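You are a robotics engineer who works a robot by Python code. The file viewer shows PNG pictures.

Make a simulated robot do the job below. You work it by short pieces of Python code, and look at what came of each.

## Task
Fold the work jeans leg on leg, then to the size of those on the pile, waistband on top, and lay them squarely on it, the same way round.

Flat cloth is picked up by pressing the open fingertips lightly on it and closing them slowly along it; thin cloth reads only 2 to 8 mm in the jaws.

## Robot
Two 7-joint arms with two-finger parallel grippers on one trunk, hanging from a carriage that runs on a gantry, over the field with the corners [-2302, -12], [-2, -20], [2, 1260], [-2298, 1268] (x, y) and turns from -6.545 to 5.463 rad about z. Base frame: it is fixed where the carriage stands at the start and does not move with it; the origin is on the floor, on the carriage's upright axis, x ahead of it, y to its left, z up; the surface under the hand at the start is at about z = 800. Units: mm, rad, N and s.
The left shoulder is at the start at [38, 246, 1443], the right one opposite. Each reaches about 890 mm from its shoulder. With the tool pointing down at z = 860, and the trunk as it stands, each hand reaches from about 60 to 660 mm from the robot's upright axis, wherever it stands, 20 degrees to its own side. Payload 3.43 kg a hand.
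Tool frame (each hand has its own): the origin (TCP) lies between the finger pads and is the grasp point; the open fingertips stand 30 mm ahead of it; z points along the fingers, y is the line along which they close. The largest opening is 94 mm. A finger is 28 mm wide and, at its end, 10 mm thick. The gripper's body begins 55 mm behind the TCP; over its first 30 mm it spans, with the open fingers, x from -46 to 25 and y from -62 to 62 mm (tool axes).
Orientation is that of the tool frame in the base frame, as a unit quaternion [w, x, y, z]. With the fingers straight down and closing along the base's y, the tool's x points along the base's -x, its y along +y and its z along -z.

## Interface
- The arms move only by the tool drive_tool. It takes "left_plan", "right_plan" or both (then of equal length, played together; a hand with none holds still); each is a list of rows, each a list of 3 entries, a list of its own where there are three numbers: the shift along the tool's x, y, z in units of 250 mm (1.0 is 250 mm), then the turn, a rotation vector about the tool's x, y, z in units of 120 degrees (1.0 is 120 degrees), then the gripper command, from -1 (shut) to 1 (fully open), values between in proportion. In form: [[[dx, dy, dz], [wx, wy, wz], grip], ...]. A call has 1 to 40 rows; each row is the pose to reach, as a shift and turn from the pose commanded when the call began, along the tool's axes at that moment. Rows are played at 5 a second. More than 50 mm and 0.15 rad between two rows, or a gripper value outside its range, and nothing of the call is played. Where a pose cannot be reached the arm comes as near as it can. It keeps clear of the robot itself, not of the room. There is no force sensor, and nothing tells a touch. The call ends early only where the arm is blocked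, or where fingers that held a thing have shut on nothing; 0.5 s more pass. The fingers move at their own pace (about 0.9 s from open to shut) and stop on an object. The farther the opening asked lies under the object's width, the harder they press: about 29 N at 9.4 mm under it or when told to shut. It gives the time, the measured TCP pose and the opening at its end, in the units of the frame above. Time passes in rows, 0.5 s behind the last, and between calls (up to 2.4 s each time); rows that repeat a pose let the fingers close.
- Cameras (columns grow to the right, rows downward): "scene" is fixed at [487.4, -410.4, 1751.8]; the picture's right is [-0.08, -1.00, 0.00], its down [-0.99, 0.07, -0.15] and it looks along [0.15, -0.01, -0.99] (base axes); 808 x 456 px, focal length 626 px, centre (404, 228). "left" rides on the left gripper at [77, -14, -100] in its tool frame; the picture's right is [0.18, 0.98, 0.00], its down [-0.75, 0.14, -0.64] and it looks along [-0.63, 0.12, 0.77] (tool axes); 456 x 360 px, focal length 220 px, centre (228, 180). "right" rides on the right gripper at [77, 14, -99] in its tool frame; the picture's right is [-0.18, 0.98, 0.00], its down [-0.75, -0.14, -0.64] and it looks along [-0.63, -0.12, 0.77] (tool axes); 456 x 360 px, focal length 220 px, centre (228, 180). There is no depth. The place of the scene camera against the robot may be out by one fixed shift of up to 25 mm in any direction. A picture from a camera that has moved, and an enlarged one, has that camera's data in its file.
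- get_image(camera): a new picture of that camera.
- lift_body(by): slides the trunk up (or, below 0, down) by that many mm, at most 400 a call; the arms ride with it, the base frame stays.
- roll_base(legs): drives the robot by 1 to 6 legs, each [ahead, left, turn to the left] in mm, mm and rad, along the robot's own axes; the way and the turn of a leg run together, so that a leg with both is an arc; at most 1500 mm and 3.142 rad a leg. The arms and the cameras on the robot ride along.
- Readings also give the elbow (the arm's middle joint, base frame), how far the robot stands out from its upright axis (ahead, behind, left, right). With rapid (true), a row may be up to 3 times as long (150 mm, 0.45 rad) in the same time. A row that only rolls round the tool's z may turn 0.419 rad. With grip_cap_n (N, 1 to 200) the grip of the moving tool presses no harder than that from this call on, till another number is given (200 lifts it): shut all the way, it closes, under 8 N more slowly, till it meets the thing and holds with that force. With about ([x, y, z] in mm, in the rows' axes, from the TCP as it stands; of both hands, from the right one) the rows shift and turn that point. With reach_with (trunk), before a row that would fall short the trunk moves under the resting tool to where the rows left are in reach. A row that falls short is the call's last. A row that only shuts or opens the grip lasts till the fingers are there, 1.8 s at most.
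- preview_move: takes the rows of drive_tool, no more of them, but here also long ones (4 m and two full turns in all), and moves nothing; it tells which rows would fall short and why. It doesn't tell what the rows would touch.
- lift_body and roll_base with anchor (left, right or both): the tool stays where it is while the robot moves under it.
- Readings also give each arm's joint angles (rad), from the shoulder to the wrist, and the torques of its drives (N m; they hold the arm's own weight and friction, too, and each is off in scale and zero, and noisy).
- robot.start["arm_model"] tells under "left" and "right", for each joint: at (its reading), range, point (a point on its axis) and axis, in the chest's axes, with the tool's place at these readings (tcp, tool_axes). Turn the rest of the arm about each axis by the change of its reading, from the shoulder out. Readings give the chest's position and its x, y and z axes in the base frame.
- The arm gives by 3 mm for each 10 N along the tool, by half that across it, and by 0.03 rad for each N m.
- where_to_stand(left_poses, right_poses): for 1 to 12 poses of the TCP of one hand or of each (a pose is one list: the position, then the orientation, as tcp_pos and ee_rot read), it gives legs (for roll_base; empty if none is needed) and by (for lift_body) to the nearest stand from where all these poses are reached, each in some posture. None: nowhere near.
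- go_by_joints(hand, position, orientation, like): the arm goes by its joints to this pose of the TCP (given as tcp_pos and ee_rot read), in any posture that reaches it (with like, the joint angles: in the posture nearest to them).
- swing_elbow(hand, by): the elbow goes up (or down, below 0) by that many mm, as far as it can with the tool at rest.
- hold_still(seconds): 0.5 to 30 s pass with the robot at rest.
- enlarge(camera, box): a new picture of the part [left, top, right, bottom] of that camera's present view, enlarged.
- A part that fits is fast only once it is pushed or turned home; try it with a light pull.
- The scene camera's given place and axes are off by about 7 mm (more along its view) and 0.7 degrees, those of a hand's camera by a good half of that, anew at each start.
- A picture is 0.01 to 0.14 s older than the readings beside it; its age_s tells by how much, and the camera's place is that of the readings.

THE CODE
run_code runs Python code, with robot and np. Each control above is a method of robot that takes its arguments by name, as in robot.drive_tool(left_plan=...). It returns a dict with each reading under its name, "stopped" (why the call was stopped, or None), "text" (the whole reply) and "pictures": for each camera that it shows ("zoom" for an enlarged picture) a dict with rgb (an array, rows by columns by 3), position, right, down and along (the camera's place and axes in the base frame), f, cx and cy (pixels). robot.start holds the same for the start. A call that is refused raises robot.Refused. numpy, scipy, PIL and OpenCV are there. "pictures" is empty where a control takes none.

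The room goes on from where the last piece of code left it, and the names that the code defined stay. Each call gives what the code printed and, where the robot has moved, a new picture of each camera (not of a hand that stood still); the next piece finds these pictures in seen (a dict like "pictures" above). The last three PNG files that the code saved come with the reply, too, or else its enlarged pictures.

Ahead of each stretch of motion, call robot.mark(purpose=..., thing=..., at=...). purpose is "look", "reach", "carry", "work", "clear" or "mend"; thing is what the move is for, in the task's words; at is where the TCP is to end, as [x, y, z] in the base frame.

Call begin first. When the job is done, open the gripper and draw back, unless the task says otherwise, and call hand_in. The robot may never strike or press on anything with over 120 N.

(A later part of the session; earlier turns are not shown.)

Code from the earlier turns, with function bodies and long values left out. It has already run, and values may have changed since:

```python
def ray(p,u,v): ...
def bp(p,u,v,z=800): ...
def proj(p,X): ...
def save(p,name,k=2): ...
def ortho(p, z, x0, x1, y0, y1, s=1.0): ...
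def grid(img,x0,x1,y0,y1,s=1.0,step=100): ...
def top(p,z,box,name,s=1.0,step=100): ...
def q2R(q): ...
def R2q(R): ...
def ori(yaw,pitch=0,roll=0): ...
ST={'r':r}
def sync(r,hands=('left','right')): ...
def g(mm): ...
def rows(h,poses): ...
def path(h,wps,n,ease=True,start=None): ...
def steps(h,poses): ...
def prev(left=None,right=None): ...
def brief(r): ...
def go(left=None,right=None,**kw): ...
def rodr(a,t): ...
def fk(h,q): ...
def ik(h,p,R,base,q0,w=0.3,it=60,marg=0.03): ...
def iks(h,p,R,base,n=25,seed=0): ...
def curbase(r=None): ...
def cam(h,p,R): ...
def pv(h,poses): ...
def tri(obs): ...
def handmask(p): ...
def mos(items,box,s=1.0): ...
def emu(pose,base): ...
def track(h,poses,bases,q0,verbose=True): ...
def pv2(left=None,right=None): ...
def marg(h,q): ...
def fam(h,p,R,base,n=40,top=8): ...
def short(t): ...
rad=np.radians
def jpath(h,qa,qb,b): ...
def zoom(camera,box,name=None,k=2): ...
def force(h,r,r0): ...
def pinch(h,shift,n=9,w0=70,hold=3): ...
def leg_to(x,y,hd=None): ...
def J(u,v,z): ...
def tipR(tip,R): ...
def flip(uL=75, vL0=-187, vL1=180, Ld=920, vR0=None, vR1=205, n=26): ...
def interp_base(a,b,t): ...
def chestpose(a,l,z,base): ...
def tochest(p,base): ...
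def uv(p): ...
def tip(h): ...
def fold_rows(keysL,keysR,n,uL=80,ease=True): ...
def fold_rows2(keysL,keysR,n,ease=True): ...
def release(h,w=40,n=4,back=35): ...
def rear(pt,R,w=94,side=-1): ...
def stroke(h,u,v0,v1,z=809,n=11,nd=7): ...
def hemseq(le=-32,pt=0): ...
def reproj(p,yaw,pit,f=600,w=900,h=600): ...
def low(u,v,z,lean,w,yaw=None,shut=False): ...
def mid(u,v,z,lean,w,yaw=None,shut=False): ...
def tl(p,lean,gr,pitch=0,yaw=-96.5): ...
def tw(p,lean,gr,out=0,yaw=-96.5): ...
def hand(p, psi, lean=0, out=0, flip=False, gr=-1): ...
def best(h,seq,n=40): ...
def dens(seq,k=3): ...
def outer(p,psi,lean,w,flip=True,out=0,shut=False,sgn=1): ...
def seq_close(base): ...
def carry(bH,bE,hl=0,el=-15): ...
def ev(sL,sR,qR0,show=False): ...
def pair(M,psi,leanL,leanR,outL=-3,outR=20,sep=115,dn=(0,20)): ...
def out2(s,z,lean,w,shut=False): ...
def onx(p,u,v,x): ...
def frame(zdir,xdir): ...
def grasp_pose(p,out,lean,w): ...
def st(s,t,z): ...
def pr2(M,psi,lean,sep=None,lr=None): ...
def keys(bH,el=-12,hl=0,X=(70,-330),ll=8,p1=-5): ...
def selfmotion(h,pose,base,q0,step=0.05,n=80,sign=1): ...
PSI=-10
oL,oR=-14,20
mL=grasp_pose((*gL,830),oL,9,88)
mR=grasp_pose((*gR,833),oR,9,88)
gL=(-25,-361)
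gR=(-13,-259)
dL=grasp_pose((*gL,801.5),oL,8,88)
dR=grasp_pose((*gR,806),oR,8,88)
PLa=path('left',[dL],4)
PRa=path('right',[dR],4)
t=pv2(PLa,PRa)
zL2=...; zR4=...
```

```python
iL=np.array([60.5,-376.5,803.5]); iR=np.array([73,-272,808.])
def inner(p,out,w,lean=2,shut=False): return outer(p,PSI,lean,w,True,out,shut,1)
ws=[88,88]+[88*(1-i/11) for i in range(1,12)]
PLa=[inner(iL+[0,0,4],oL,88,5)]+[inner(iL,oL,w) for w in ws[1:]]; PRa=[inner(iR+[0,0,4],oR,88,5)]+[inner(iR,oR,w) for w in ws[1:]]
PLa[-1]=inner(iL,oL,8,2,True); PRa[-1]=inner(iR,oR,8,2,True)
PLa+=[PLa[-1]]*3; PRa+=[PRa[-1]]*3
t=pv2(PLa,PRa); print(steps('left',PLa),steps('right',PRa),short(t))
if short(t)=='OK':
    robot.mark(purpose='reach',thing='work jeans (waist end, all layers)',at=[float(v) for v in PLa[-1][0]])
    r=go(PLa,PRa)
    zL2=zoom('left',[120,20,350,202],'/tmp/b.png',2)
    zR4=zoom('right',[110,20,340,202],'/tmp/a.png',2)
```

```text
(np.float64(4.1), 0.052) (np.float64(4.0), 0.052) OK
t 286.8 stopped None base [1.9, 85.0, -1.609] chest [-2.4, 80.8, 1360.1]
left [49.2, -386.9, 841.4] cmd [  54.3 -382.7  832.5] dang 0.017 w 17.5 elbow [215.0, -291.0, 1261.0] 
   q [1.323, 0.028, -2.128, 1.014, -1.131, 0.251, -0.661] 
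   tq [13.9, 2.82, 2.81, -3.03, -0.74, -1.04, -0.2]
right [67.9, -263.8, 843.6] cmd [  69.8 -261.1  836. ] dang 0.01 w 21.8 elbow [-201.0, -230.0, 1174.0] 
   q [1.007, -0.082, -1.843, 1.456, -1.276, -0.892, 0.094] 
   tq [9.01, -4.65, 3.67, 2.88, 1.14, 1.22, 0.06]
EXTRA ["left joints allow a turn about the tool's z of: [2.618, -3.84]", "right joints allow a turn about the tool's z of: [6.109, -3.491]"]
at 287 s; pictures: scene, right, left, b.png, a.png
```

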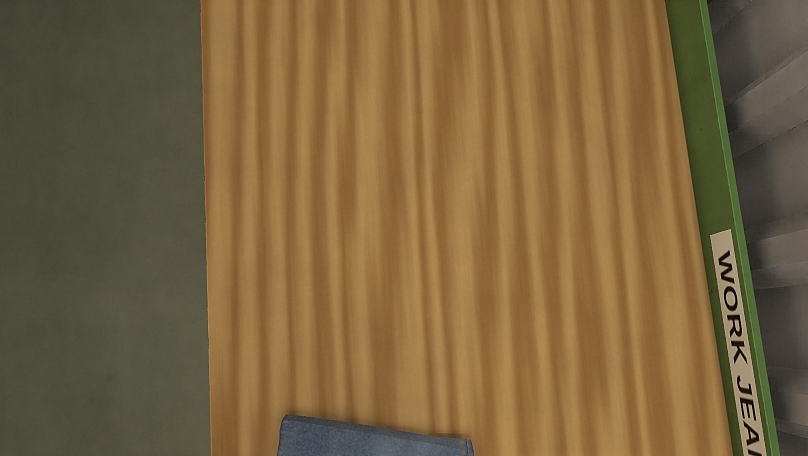

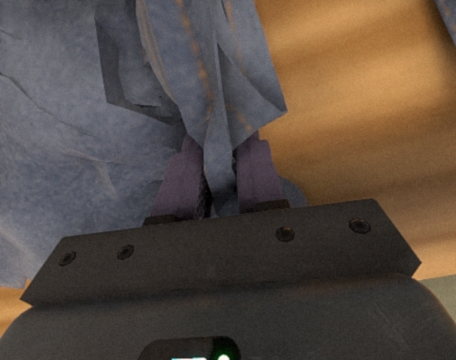

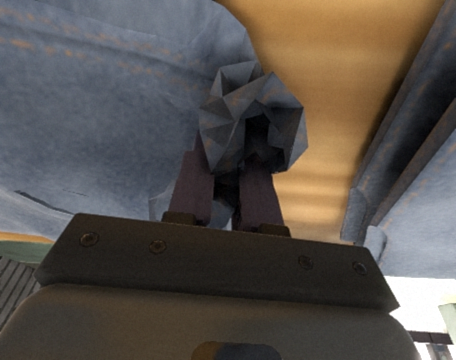

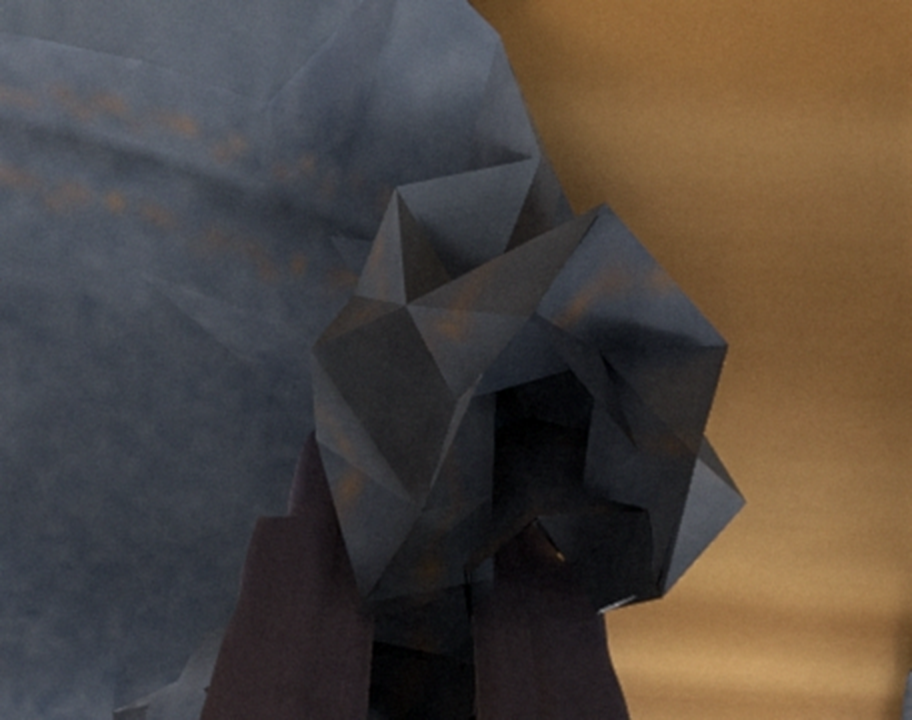

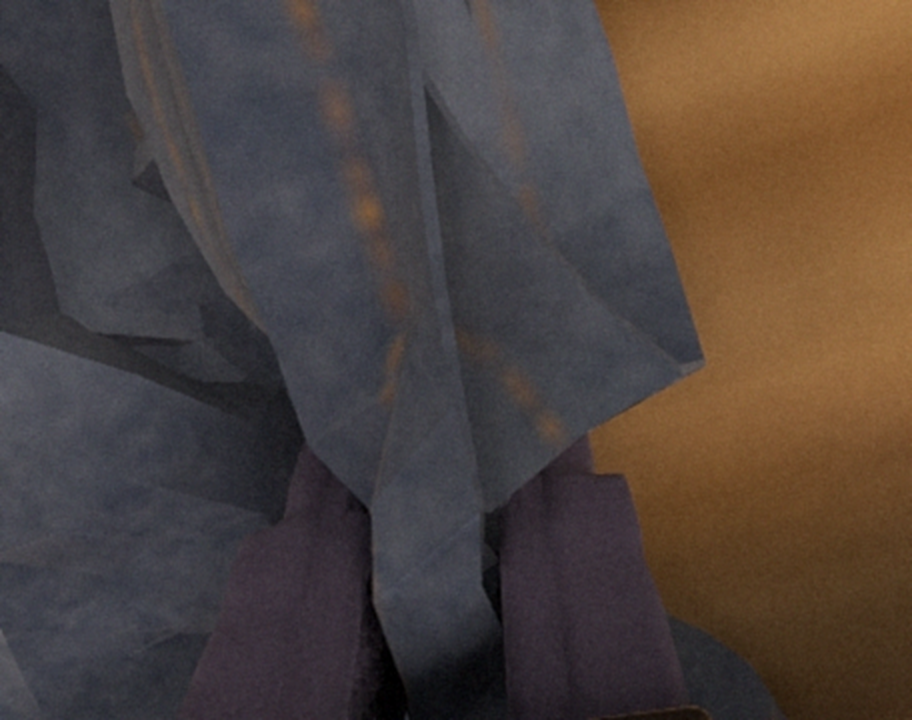

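```python
SEP,OL,OR=104,-15,22
k1=pr2((66,-324,835),-9,3); k2=pr2((85,-329,930),-7,3)
PLa=path('left',[k1[0],k2[0]],8); PRa=path('right',[k1[1],k2[1]],8)
t=pv2(PLa,PRa); print(steps('left',PLa),steps('right',PRa),short(t))
if short(t)=='OK':
    robot.mark(purpose='carry',thing='work jeans',at=[float(v) for v in k2[0][0]])
    r=go(PLa,PRa)
    zL2=zoom('left',[60,0,400,268],'/tmp/b.png',2)
    zR4=zoom('right',[60,0,400,268],'/tmp/a.png',2)
```

```text
(np.float64(20.3), 0.013) (np.float64(19.5), 0.024) OK
t 290.1 stopped None base [1.9, 85.0, -1.609] chest [-1.0, 82.1, 1360.2]
left [76.6, -389.1, 961.3] cmd [  76.2 -388.1  958.9] dang 0.01 w 14.0 elbow [268.0, -306.0, 1350.0] 
   q [1.585, 0.188, -2.072, 1.36, -1.246, 0.321, -0.508] 
   tq [20.4, 0.81, 7.9, -1.88, -0.46, 0.36, -0.02]
right [91.6, -265.4, 956.5] cmd [  91.1 -266.1  957.8] dang 0.003 w 17.8 elbow [-157.0, -272.0, 1301.0] 
   q [1.422, -0.22, -1.941, 1.695, -1.379, -0.555, 0.468] 
   tq [16.58, -1.9, 9.08, 2.47, -0.28, -0.36, 0.08]
EXTRA ["left joints allow a turn about the tool's z of: [2.793, -3.491]", "right joints allow a turn about the tool's z of: [2.443, -3.665]"]
at 290 s; pictures: scene, right, left, b.png, a.png
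```

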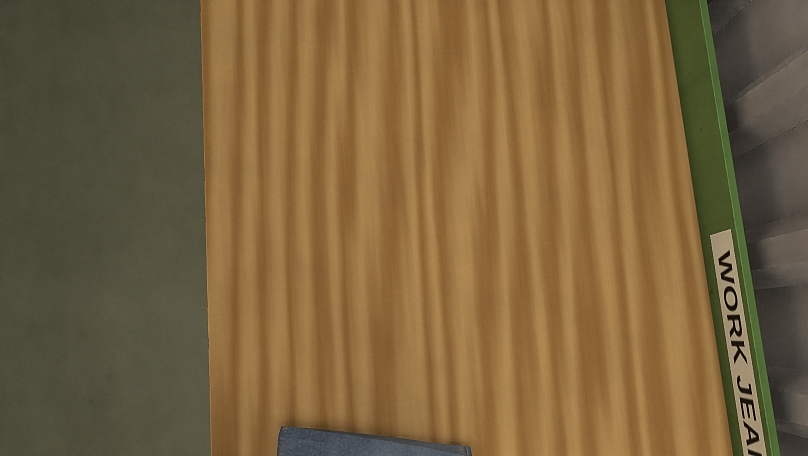

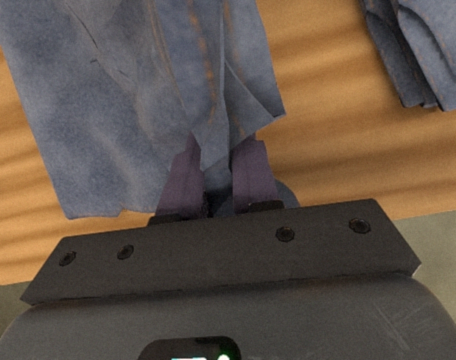

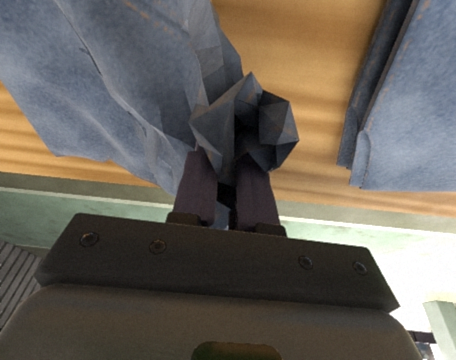

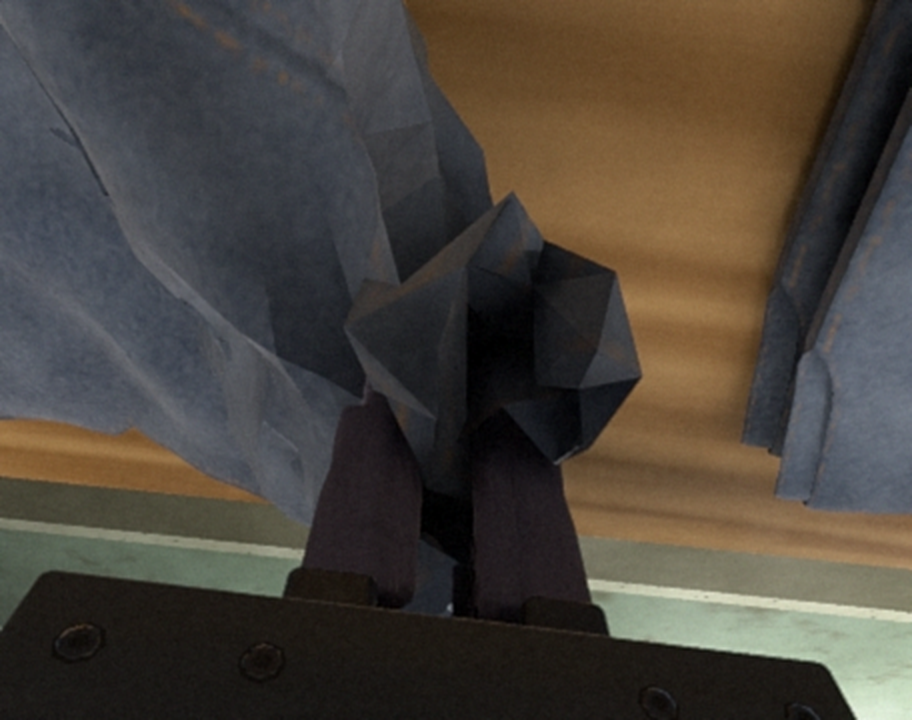

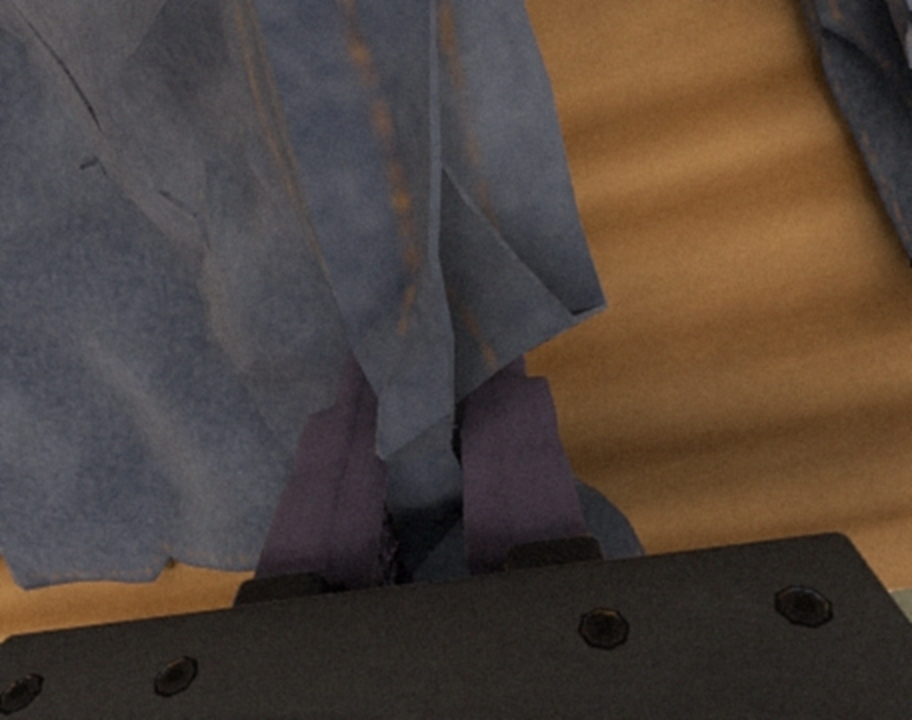

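```python
bH=(-250,-10,rad(-80),1490)
K=keys(bH,-22,0,(115,-335),3,-3)
print(short(pv2([emu(k[0],b) for k,b in K[2:]],[emu(k[1],b) for k,b in K[2:]])))
k3=K[2][0]
PLa=path('left',[k3[0]],7); PRa=path('right',[k3[1]],7)
t=pv2(PLa,PRa); print(steps('left',PLa),steps('right',PRa),short(t))
if short(t)=='OK':
    robot.mark(purpose='carry',thing='work jeans',at=[float(v) for v in K[3][0][0][0]])
    r=go(PLa,PRa)
    if r['left_grip_width']>8 and r['right_grip_width']>8 and not r['stopped']:
        r=robot.lift_body(by=130); sync(r); brief(r)
    for c in ('left','right'):
        save(robot.get_image(camera=c)['pictures'][c],f'/tmp/{c}.png',2)
```

```text
OK
(np.float64(22.7), 0.013) (np.float64(22.3), 0.013) OK
t 292.0 stopped None base [1.9, 85.0, -1.609] chest [-1.2, 82.2, 1360.4]
left [110.8, -395.5, 1081.1] cmd [ 110.3 -394.6 1079.1] dang 0.009 w 14.0 elbow [306.0, -289.0, 1450.0] 
   q [1.892, 0.298, -2.131, 1.571, -1.257, 0.531, -0.403] 
   tq [20.21, 1.04, 8.01, -4.26, -0.54, 0.55, 0.01]
right [117.3, -271.4, 1077.1] cmd [ 116.7 -271.8 1078. ] dang 0.006 w 17.6 elbow [-131.0, -256.0, 1451.0] 
   q [1.894, -0.298, -1.894, 1.822, -1.251, -0.152, 0.555] 
   tq [16.4, 3.96, 8.42, -1.55, -0.25, -0.62, -0.01]
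EXTRA ["left joints allow a turn about the tool's z of: [2.793, -3.491]", "right joints allow a turn about the tool's z of: [2.443, -3.665]"]
t 294.5 stopped None base [1.9, 85.0, -1.609] chest [-1.2, 82.2, 1489.7]
left [111.0, -395.3, 1210.2] cmd [ 111.  -395.3 1210.2] dang 0.0 w 14.0 elbow [307.0, -289.0, 1579.0] 
   q [1.892, 0.3, -2.131, 1.573, -1.255, 0.529, -0.401] 
   tq [21.05, 2.01, 9.11, -3.71, -0.69, 0.57, 0.08]
right [116.5, -271.0, 1206.0] cmd [ 116.5 -271.  1206. ] dang 0.0 w 17.6 elbow [-132.0, -256.0, 1581.0] 
   q [1.895, -0.298, -1.895, 1.827, -1.248, -0.152, 0.557] 
   tq [17.7, 4.92, 9.31, -1.03, -0.44, -0.43, 0.04]
at 296 s; pictures: scene, right, left, left.png, right.png
```

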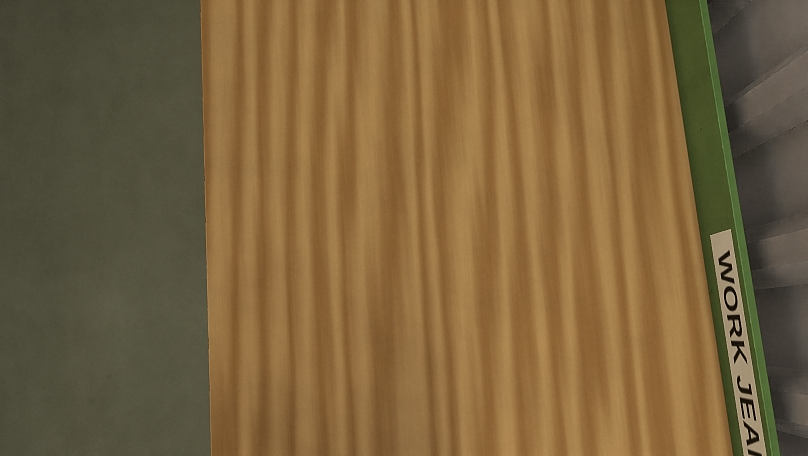

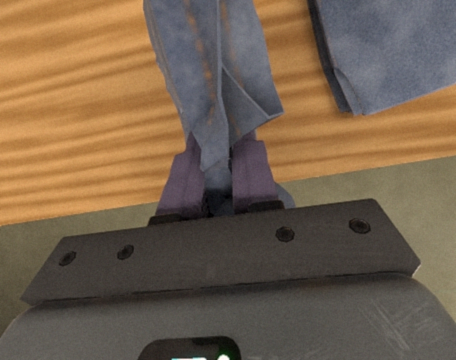

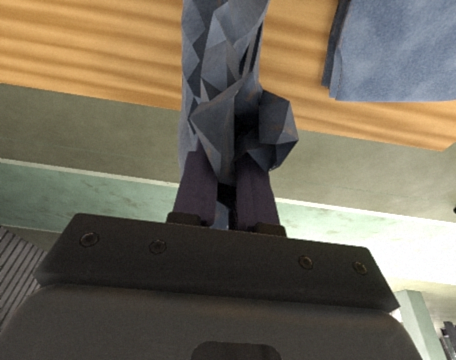

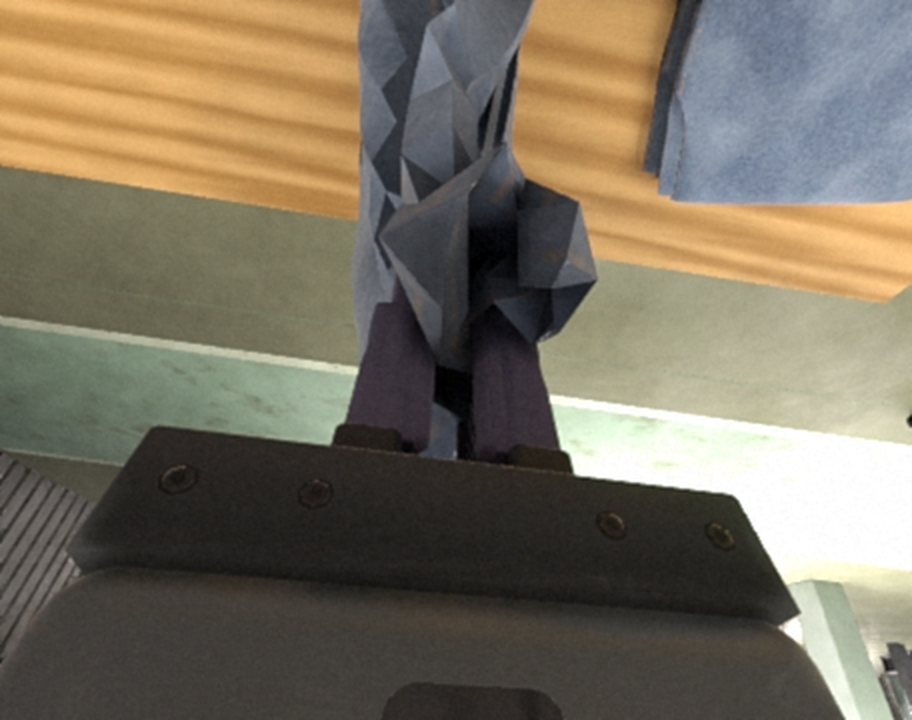

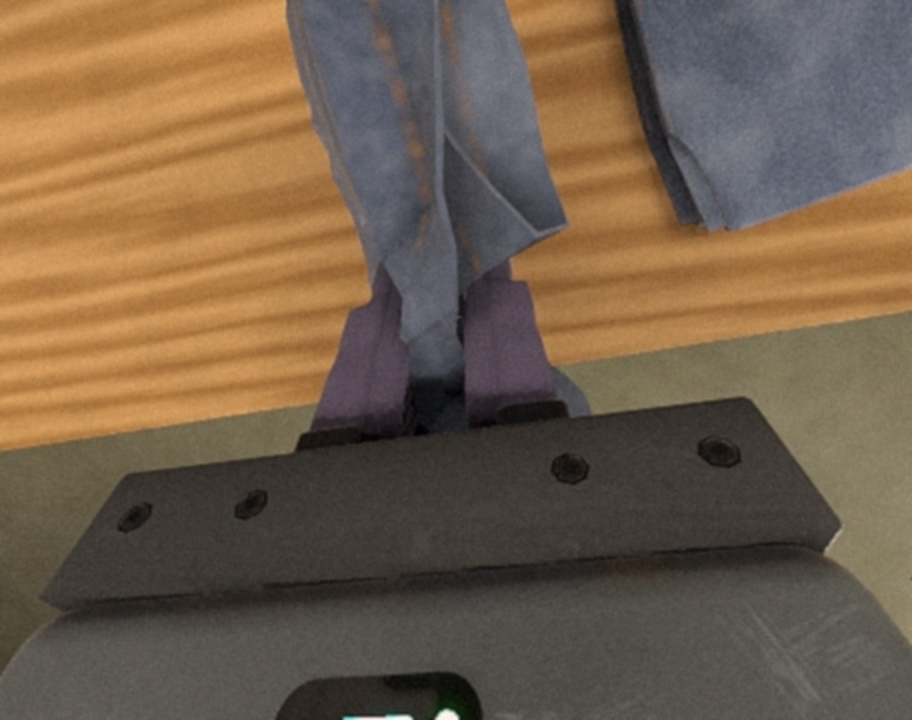

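```python
leg=leg_to(-250,-8,rad(-80)); print(leg)
robot.mark(purpose='carry',thing='work jeans',at=[float(v) for v in K[4][0][0][0]])
r=robot.roll_base(legs=[leg]); sync(r); brief(r)
print([l for l in r['text'].split('\n') if not l.startswith(('left_','right_','time'))])
```

```text
[75.76944775714065, -258.1359048443025, 0.2127365984045364]
t 298.9 stopped None base [-254.6, -11.9, -1.392] chest [-252.0, -12.3, 1489.8]
left [-39.8, -454.6, 1210.8] cmd [ -39.8 -454.6 1210.8] dang 0.0 w 13.7 elbow [129.0, -308.0, 1579.0] 
   q [1.894, 0.3, -2.131, 1.573, -1.255, 0.529, -0.403] 
   tq [20.15, 0.74, 8.63, -3.63, -0.5, 0.32, 0.07]
right [-61.0, -332.2, 1206.3] cmd [ -61.  -332.2 1206.3] dang 0.0 w 17.3 elbow [-307.0, -370.0, 1581.0] 
   q [1.895, -0.298, -1.895, 1.826, -1.25, -0.15, 0.557] 
   tq [17.45, 4.62, 8.81, -1.65, -0.37, -0.56, 0.03]
['trunk travel left (down, up): [-643.0, 138.0]', 'robot x, y, heading: [-254.6, -11.9, -1.392]', 'stands out: [600.0, 90.0, 400.0, 320.0]', 'chest position: [-252.0, -12.3, 1489.8]', 'chest axes: [[0.1801, -0.9837, -0.0004], [0.9837, 0.1801, 0.0001], [0.0, -0.0004, 1.0]]']
at 299 s; pictures: scene, right, left
```

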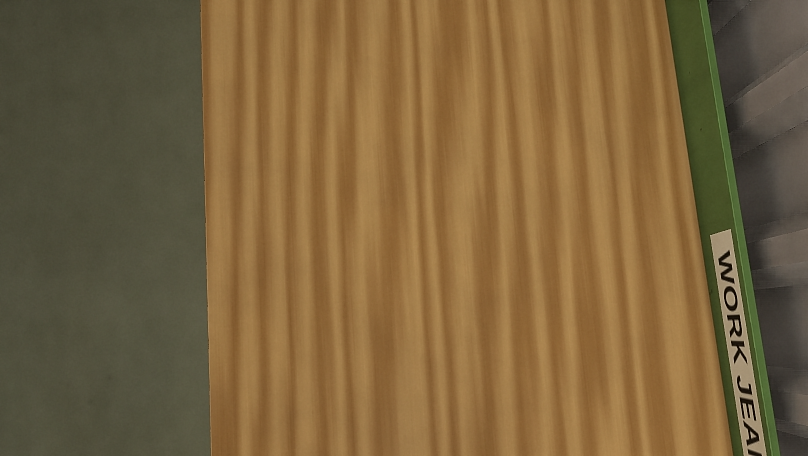

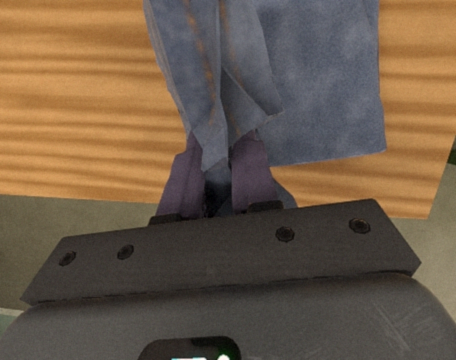

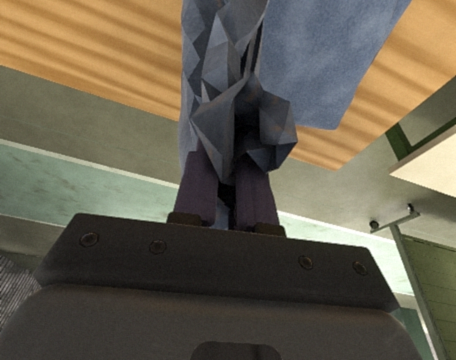

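```python
pr=seen['right']; pl=seen['left']
print(bp(pr,386,150,843).round(),bp(pl,337,130,843).round(),bp(pr,428,218,800).round())
def pr3(M,psi,lean,dn=(0,0)): return pair(M,psi,lean,lean,sep=SEP,dn=dn)
M0=(tip('left')+tip('right'))/2; print(M0.round())
S0=-246
H=st(S0,272,1172)
mid=pr3((M0+H)/2+[0,-12,0],55,1,(0,-2)); kH=pr3(H,100,0,(0,-4))
n1=18
T1=[path(h,[mid[i],kH[i]],n1) for i,h in enumerate(('left','right'))]
lay=[pr3(st(S0,335,1108),100,-3,(1,-4)),pr3(st(S0,450,1020),100,-10,(3,-3)),pr3(st(S0,545,932),100,-17,(4,-1)),pr3(st(S0,598,866),100,-22,(5,0))]
T2=[path(h,[k[i] for k in lay],20,start=kH[i]) for i,h in enumerate(('left','right'))]
print(steps('left',T1[0]+T2[0]),steps('right',T1[1]+T2[1]),short(pv2(T1[0]+T2[0],T1[1]+T2[1])))
print([round(float(np.linalg.norm((a[0]+a[1].apply([0,0,30]))-(b[0]+b[1].apply([0,0,30])))),1) for a,b in zip(T1[0]+T2[0],T1[1]+T2[1])])
```

```text
[-346. -284.  843.] [-352. -278.  843.] [-502. -114.  800.]
[ -49. -395. 1180.]
(np.float64(27.9), 0.113) (np.float64(28.3), 0.111) OK
[104.9, 104.3, 103.8, 103.4, 103.2, 103.2, 103.5, 103.9, 104.5, 104.9, 104.7, 104.2, 103.6, 103.1, 103.0, 103.1, 103.5, 104.1, 104.1, 104.1, 104.1, 104.1, 104.1, 104.1, 104.1, 104.1, 104.1, 104.1, 104.1, 104.1, 104.1, 104.1, 104.1, 104.1, 104.1, 104.1, 104.1, 104.1]
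at 303 s; pictures: scene
```

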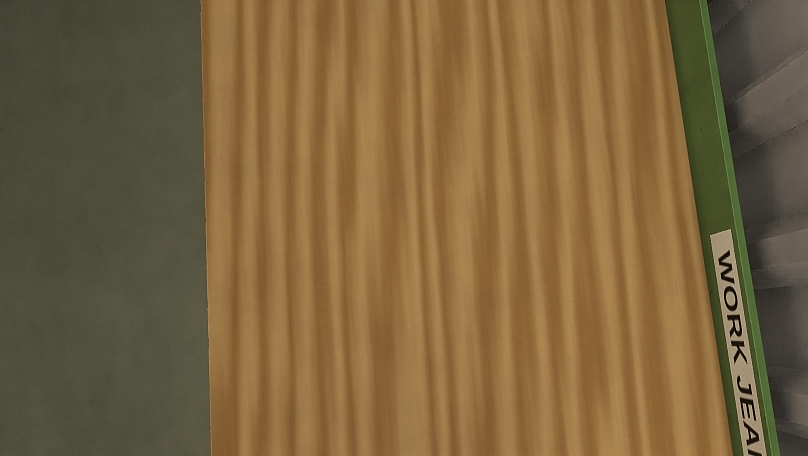

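```python
robot.mark(purpose='carry',thing='work jeans',at=[float(v) for v in kH[0][0]])
r=go(T1[0],T1[1])
```

```text
t 308.4 stopped None base [-255.9, -13.2, -1.387] chest [-252.7, -12.6, 1489.7]
left [-136.9, -300.8, 1198.7] cmd [-136.1 -300.3 1199. ] dang 0.002 w 12.2 elbow [210.0, -272.0, 1509.0] 
   q [1.658, 0.588, -1.792, 2.361, -1.138, -0.117, 1.726] 
   tq [14.09, 0.07, 8.99, -1.01, 0.6, 0.13, 0.11]
right [-257.9, -321.8, 1200.7] cmd [-257.3 -321.7 1201.8] dang 0.007 w 14.0 elbow [-598.0, -404.0, 1584.0] 
   q [1.953, 0.579, -2.169, 2.405, -0.703, -0.106, -1.445] 
   tq [17.79, 0.1, 8.88, 1.31, 1.3, -0.03, -0.02]
EXTRA ["left joints allow a turn about the tool's z of: [4.712, -1.222]", "right joints allow a turn about the tool's z of: [4.538, -1.571]"]
at 309 s; pictures: scene, right, left
```

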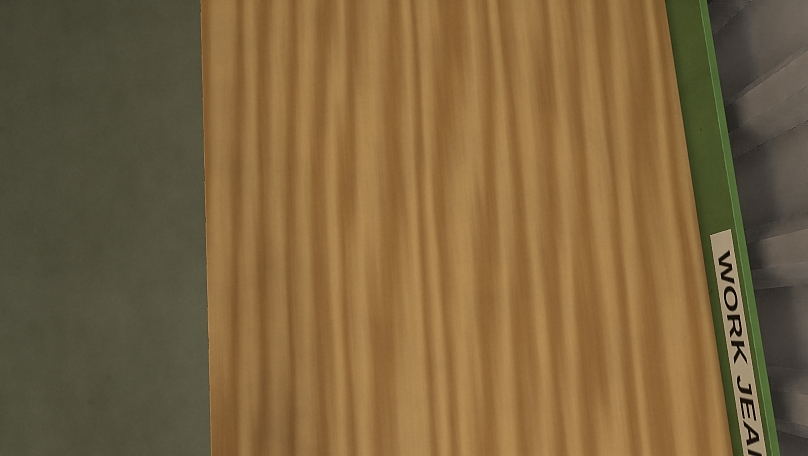

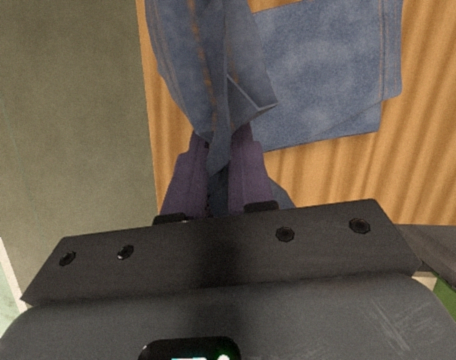

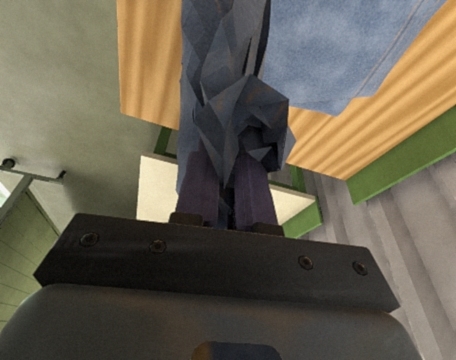

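```python
robot.mark(purpose='carry',thing='work jeans',at=[float(v) for v in T2[0][-1][0]])
r=go(T2[0],T2[1])
for c in ('left','right'):
    save(robot.get_image(camera=c)['pictures'][c],f'/tmp/{c}.png',2)
```

```text
t 313.9 stopped None base [-255.9, -13.0, -1.387] chest [-252.7, -12.3, 1491.0]
left [-83.5, -607.9, 899.0] cmd [ -82.3 -608.   892.9] dang 0.011 w 12.1 elbow [50.0, -296.0, 1319.0] 
   q [1.082, 0.084, -2.042, 0.691, -0.426, -0.03, 0.785] 
   tq [14.07, -0.22, 4.11, -2.79, 1.0, -0.91, -0.16]
right [-200.6, -632.0, 902.4] cmd [-201.2 -634.1  891.8] dang 0.031 w 14.9 elbow [-444.0, -390.0, 1326.0] 
   q [1.115, 0.105, -2.176, 0.709, -0.279, 0.11, -2.196] 
   tq [15.31, 2.4, 0.98, -3.83, 0.32, -2.36, -0.18]
EXTRA ["left joints allow a turn about the tool's z of: [4.189, -4.538]", "right joints allow a turn about the tool's z of: [5.934, -1.047]"]
at 315 s; pictures: scene, right, left, left.png, right.png
```

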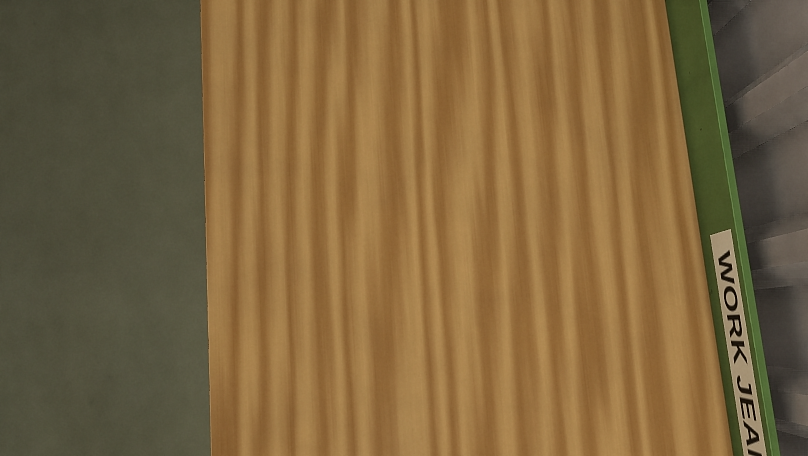

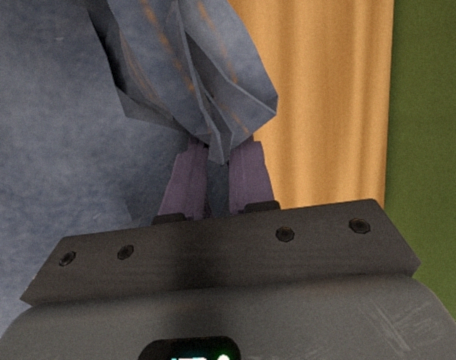

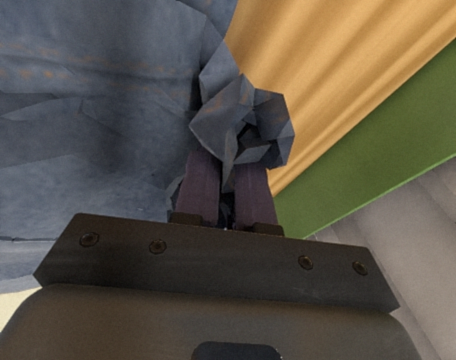

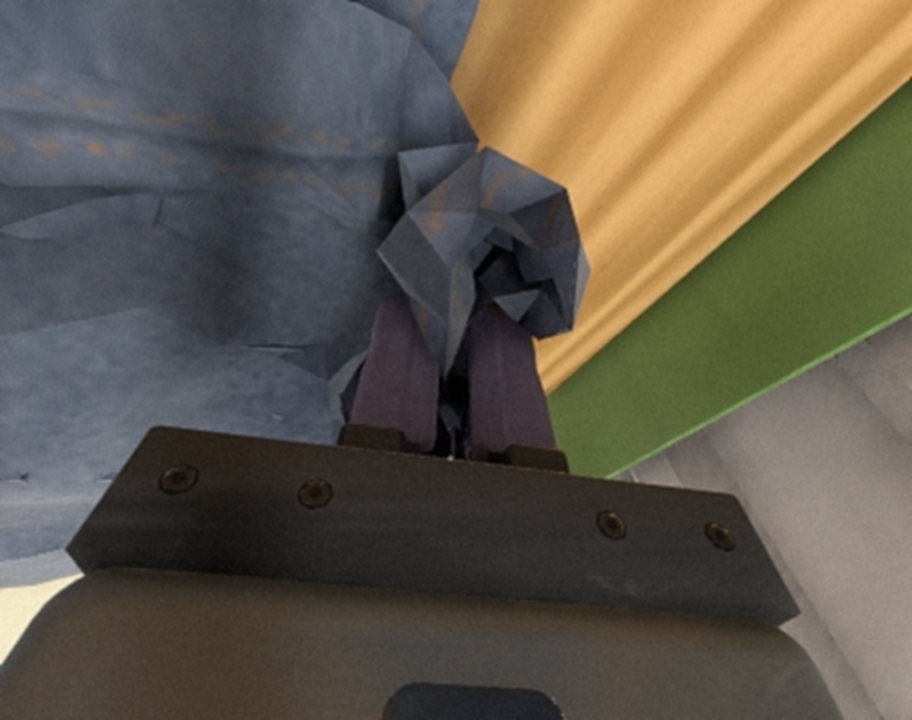

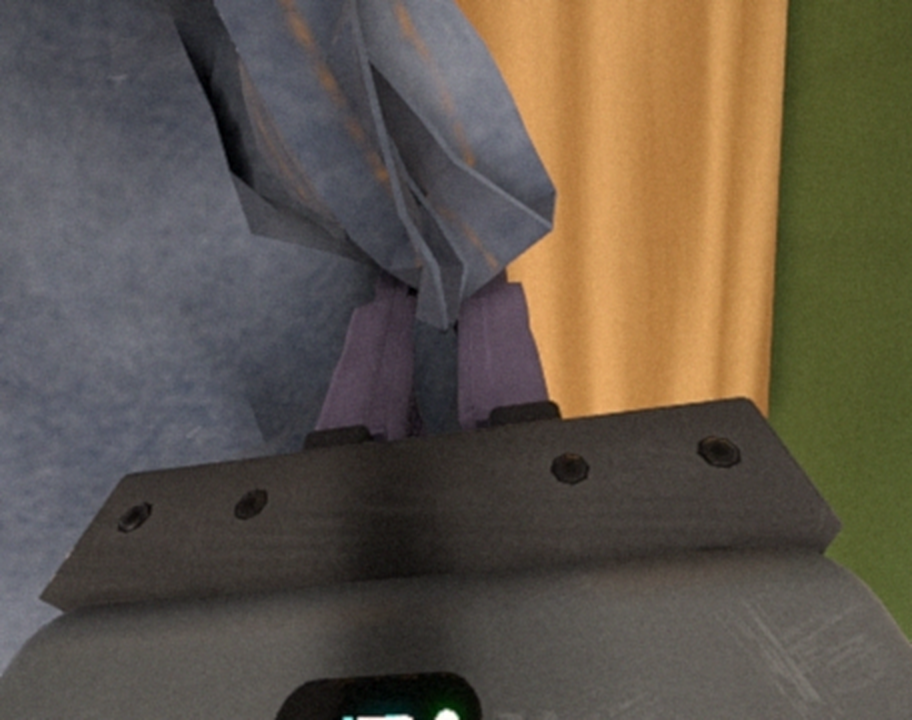

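```python
a100=np.array([np.cos(rad(100)),np.sin(rad(100)),0])
def relseq(h,out):
    tp=tip(h)+[0,0,11 if h=='right' else 8]
    ip=tp+a100*7   # inner pad
    seq=[hand(tp,100,-22,out,True,-1)]
    for w in (24,38,52,62): seq.append(outer(ip-[0,0,3],100,-22,w,True,out,False,1))
    for d,dz in ((10,0),(22,1),(34,4),(42,14),(44,32)): seq.append(outer(ip-a100*d+[0,0,dz-3],100,-22-d*0.12,62,True,out,False,1))
    return seq
LA=relseq('left',OL); RA=relseq('right',OR)
vL=hand(st(-165,470,1010),100,-5,0,True,g(80)); vR=hand(st(-335,470,1010),100,-5,0,True,g(80))
LB=path('left',[hand(st(-185,600,965),100,-18,-8,True,g(70)),vL],11,start=LA[-1]); RB=path('right',[hand(st(-310,600,965),100,-18,12,True,g(70)),vR],11,start=RA[-1])
t=pv2(LA+LB,RA+RB); print(steps('left',LA+LB),steps('right',RA+RB),short(t))
```

```text
(np.float64(23.4), 0.059) (np.float64(23.9), 0.068) OK
at 315 s; pictures: scene
```

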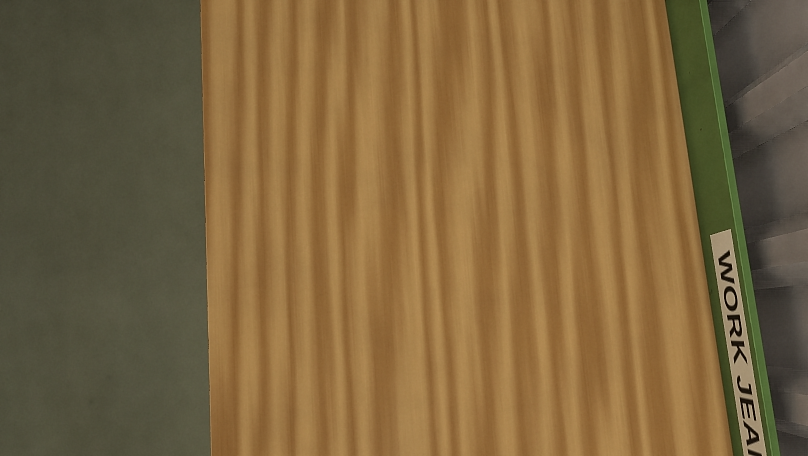

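```python
robot.mark(purpose='clear',thing='work jeans',at=[float(v) for v in LA[4][0]])
r=go(LA[:5],RA[:5])
zL2=zoom('left',[100,20,380,241],'/tmp/b.png',2)
zR4=zoom('right',[90,0,370,221],'/tmp/a.png',2)
```

```text
t 316.2 stopped None base [-255.8, -13.3, -1.387] chest [-252.6, -13.3, 1490.3]
left [-75.2, -631.3, 911.2] cmd [ -75.6 -628.9  909.1] dang 0.004 w 61.4 elbow [34.0, -300.0, 1321.0] 
   q [1.091, 0.037, -2.037, 0.572, -0.45, 0.04, 0.759] 
   tq [18.46, -1.97, 5.08, -0.76, 0.3, 0.37, -0.16]
right [-202.8, -658.0, 912.3] cmd [-201.8 -656.2  910.6] dang 0.004 w 61.9 elbow [-434.0, -389.0, 1325.0] 
   q [1.115, 0.077, -2.178, 0.62, -0.272, 0.15, -2.204] 
   tq [21.24, -2.16, 3.86, -0.3, 0.68, 0.41, 0.05]
EXTRA ["left joints allow a turn about the tool's z of: [4.189, -4.712]", "right joints allow a turn about the tool's z of: [6.283, -1.047]"]
at 317 s; pictures: scene, right, left, b.png, a.png
```

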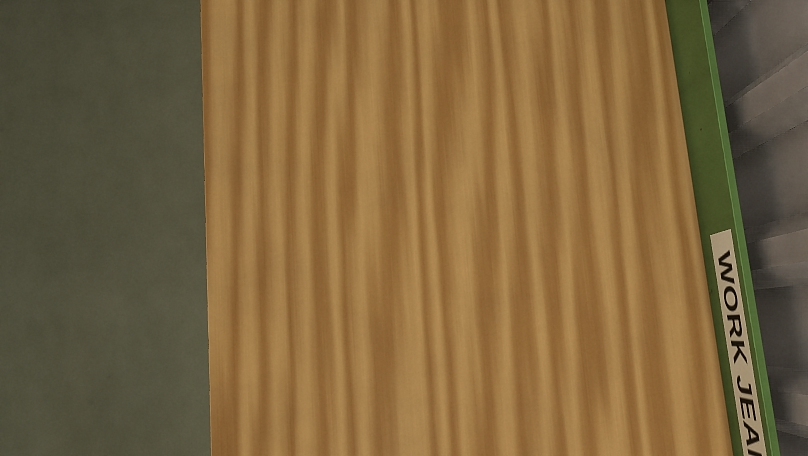

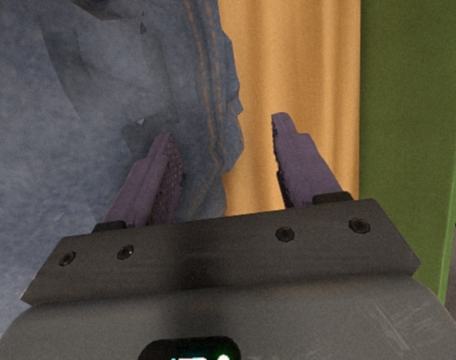

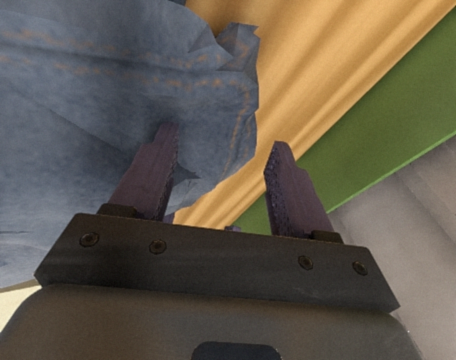

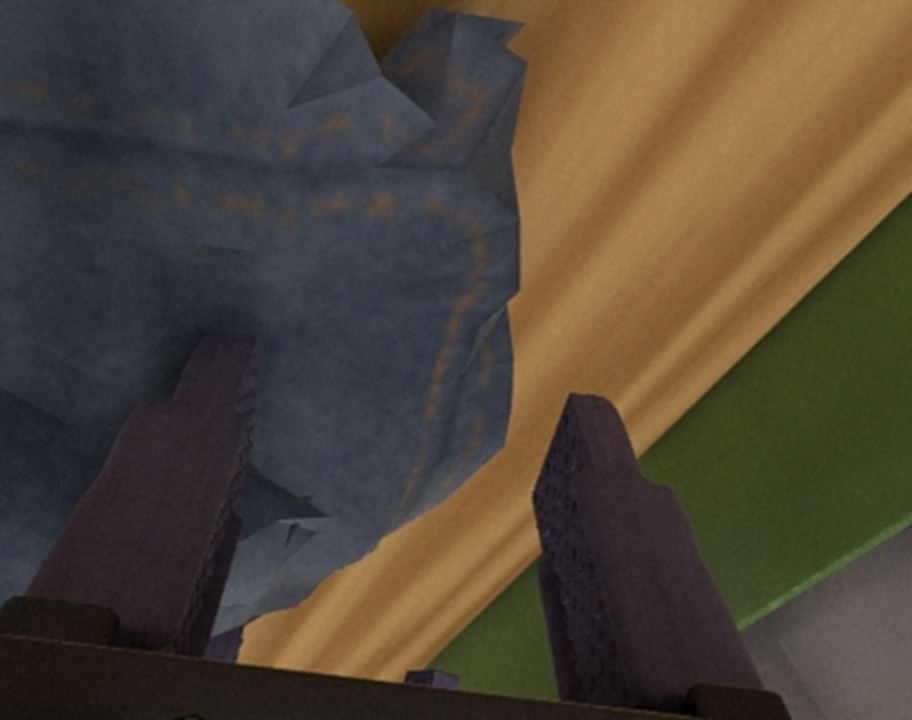

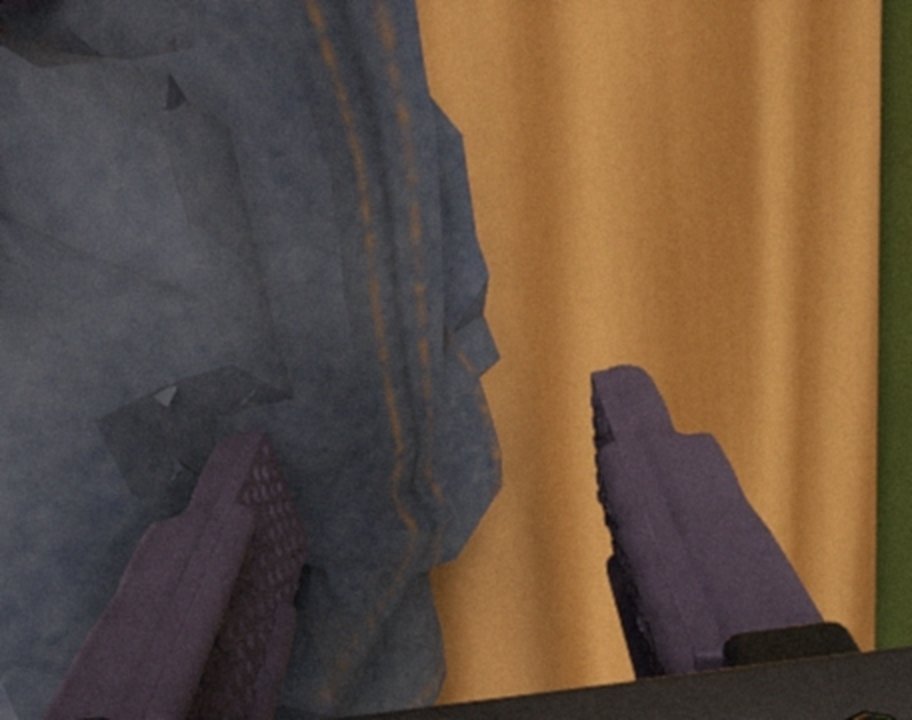

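```python
vL=hand(st(-175,420,1005),100,-3,8,True,g(80)); vR=hand(st(-335,420,1005),100,-3,8,True,g(80))
LB=path('left',[hand(st(-188,600,945),100,-20,-9,True,g(68)),vL],12); RB=path('right',[hand(st(-305,600,945),100,-20,18,True,g(68)),vR],12)
t=pv2(LB,RB); print(steps('left',LB),steps('right',RB),short(t))
for h,v in (('left',vL),('right',vR)):
    c=cam(h,v[0],v[1]); print(h,[proj(c,st(s,t_,850)).round().tolist() for s,t_ in [(-122,212),(-393,212),(-122,650),(-393,650)]])
if short(t)=='OK':
    robot.mark(purpose='reach',thing='work jeans (hip fold)',at=[float(v) for v in vL[0]])
    r=go(LB,RB)
    for c in ('left','right'):
        save(robot.get_image(camera=c)['pictures'][c],f'/tmp/{c}.png',2)
```

```text
(np.float64(27.2), 0.06) (np.float64(26.7), 0.049) OK
left [[21.0, 7.0], [73.0, 212.0], [398.0, 84.0], [318.0, 231.0]]
right [[-64.0, -108.0], [95.0, 167.0], [487.0, -282.0], [402.0, 108.0]]
t 320.4 stopped None base [-255.9, -13.2, -1.387] chest [-252.7, -12.7, 1490.1]
left [-104.1, -443.4, 1034.8] cmd [-103.7 -443.3 1034.7] dang 0.002 w 79.6 elbow [88.0, -329.0, 1425.0] 
   q [1.414, 0.18, -1.979, 1.492, -1.248, -0.208, 1.326] 
   tq [17.3, -0.26, 8.25, -0.69, -0.43, 0.13, -0.08]
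right [-262.1, -471.5, 1034.6] cmd [-261.3 -471.2 1034.7] dang 0.002 w 81.0 elbow [-535.0, -432.0, 1458.0] 
   q [1.522, 0.398, -2.142, 1.688, -0.841, -0.117, -1.878] 
   tq [21.29, -0.43, 8.41, 1.32, 0.36, 0.13, -0.03]
EXTRA ["left joints allow a turn about the tool's z of: [4.538, -1.745]", "right joints allow a turn about the tool's z of: [5.236, -1.222]"]
at 320 s; pictures: scene, right, left, left.png, right.png
```

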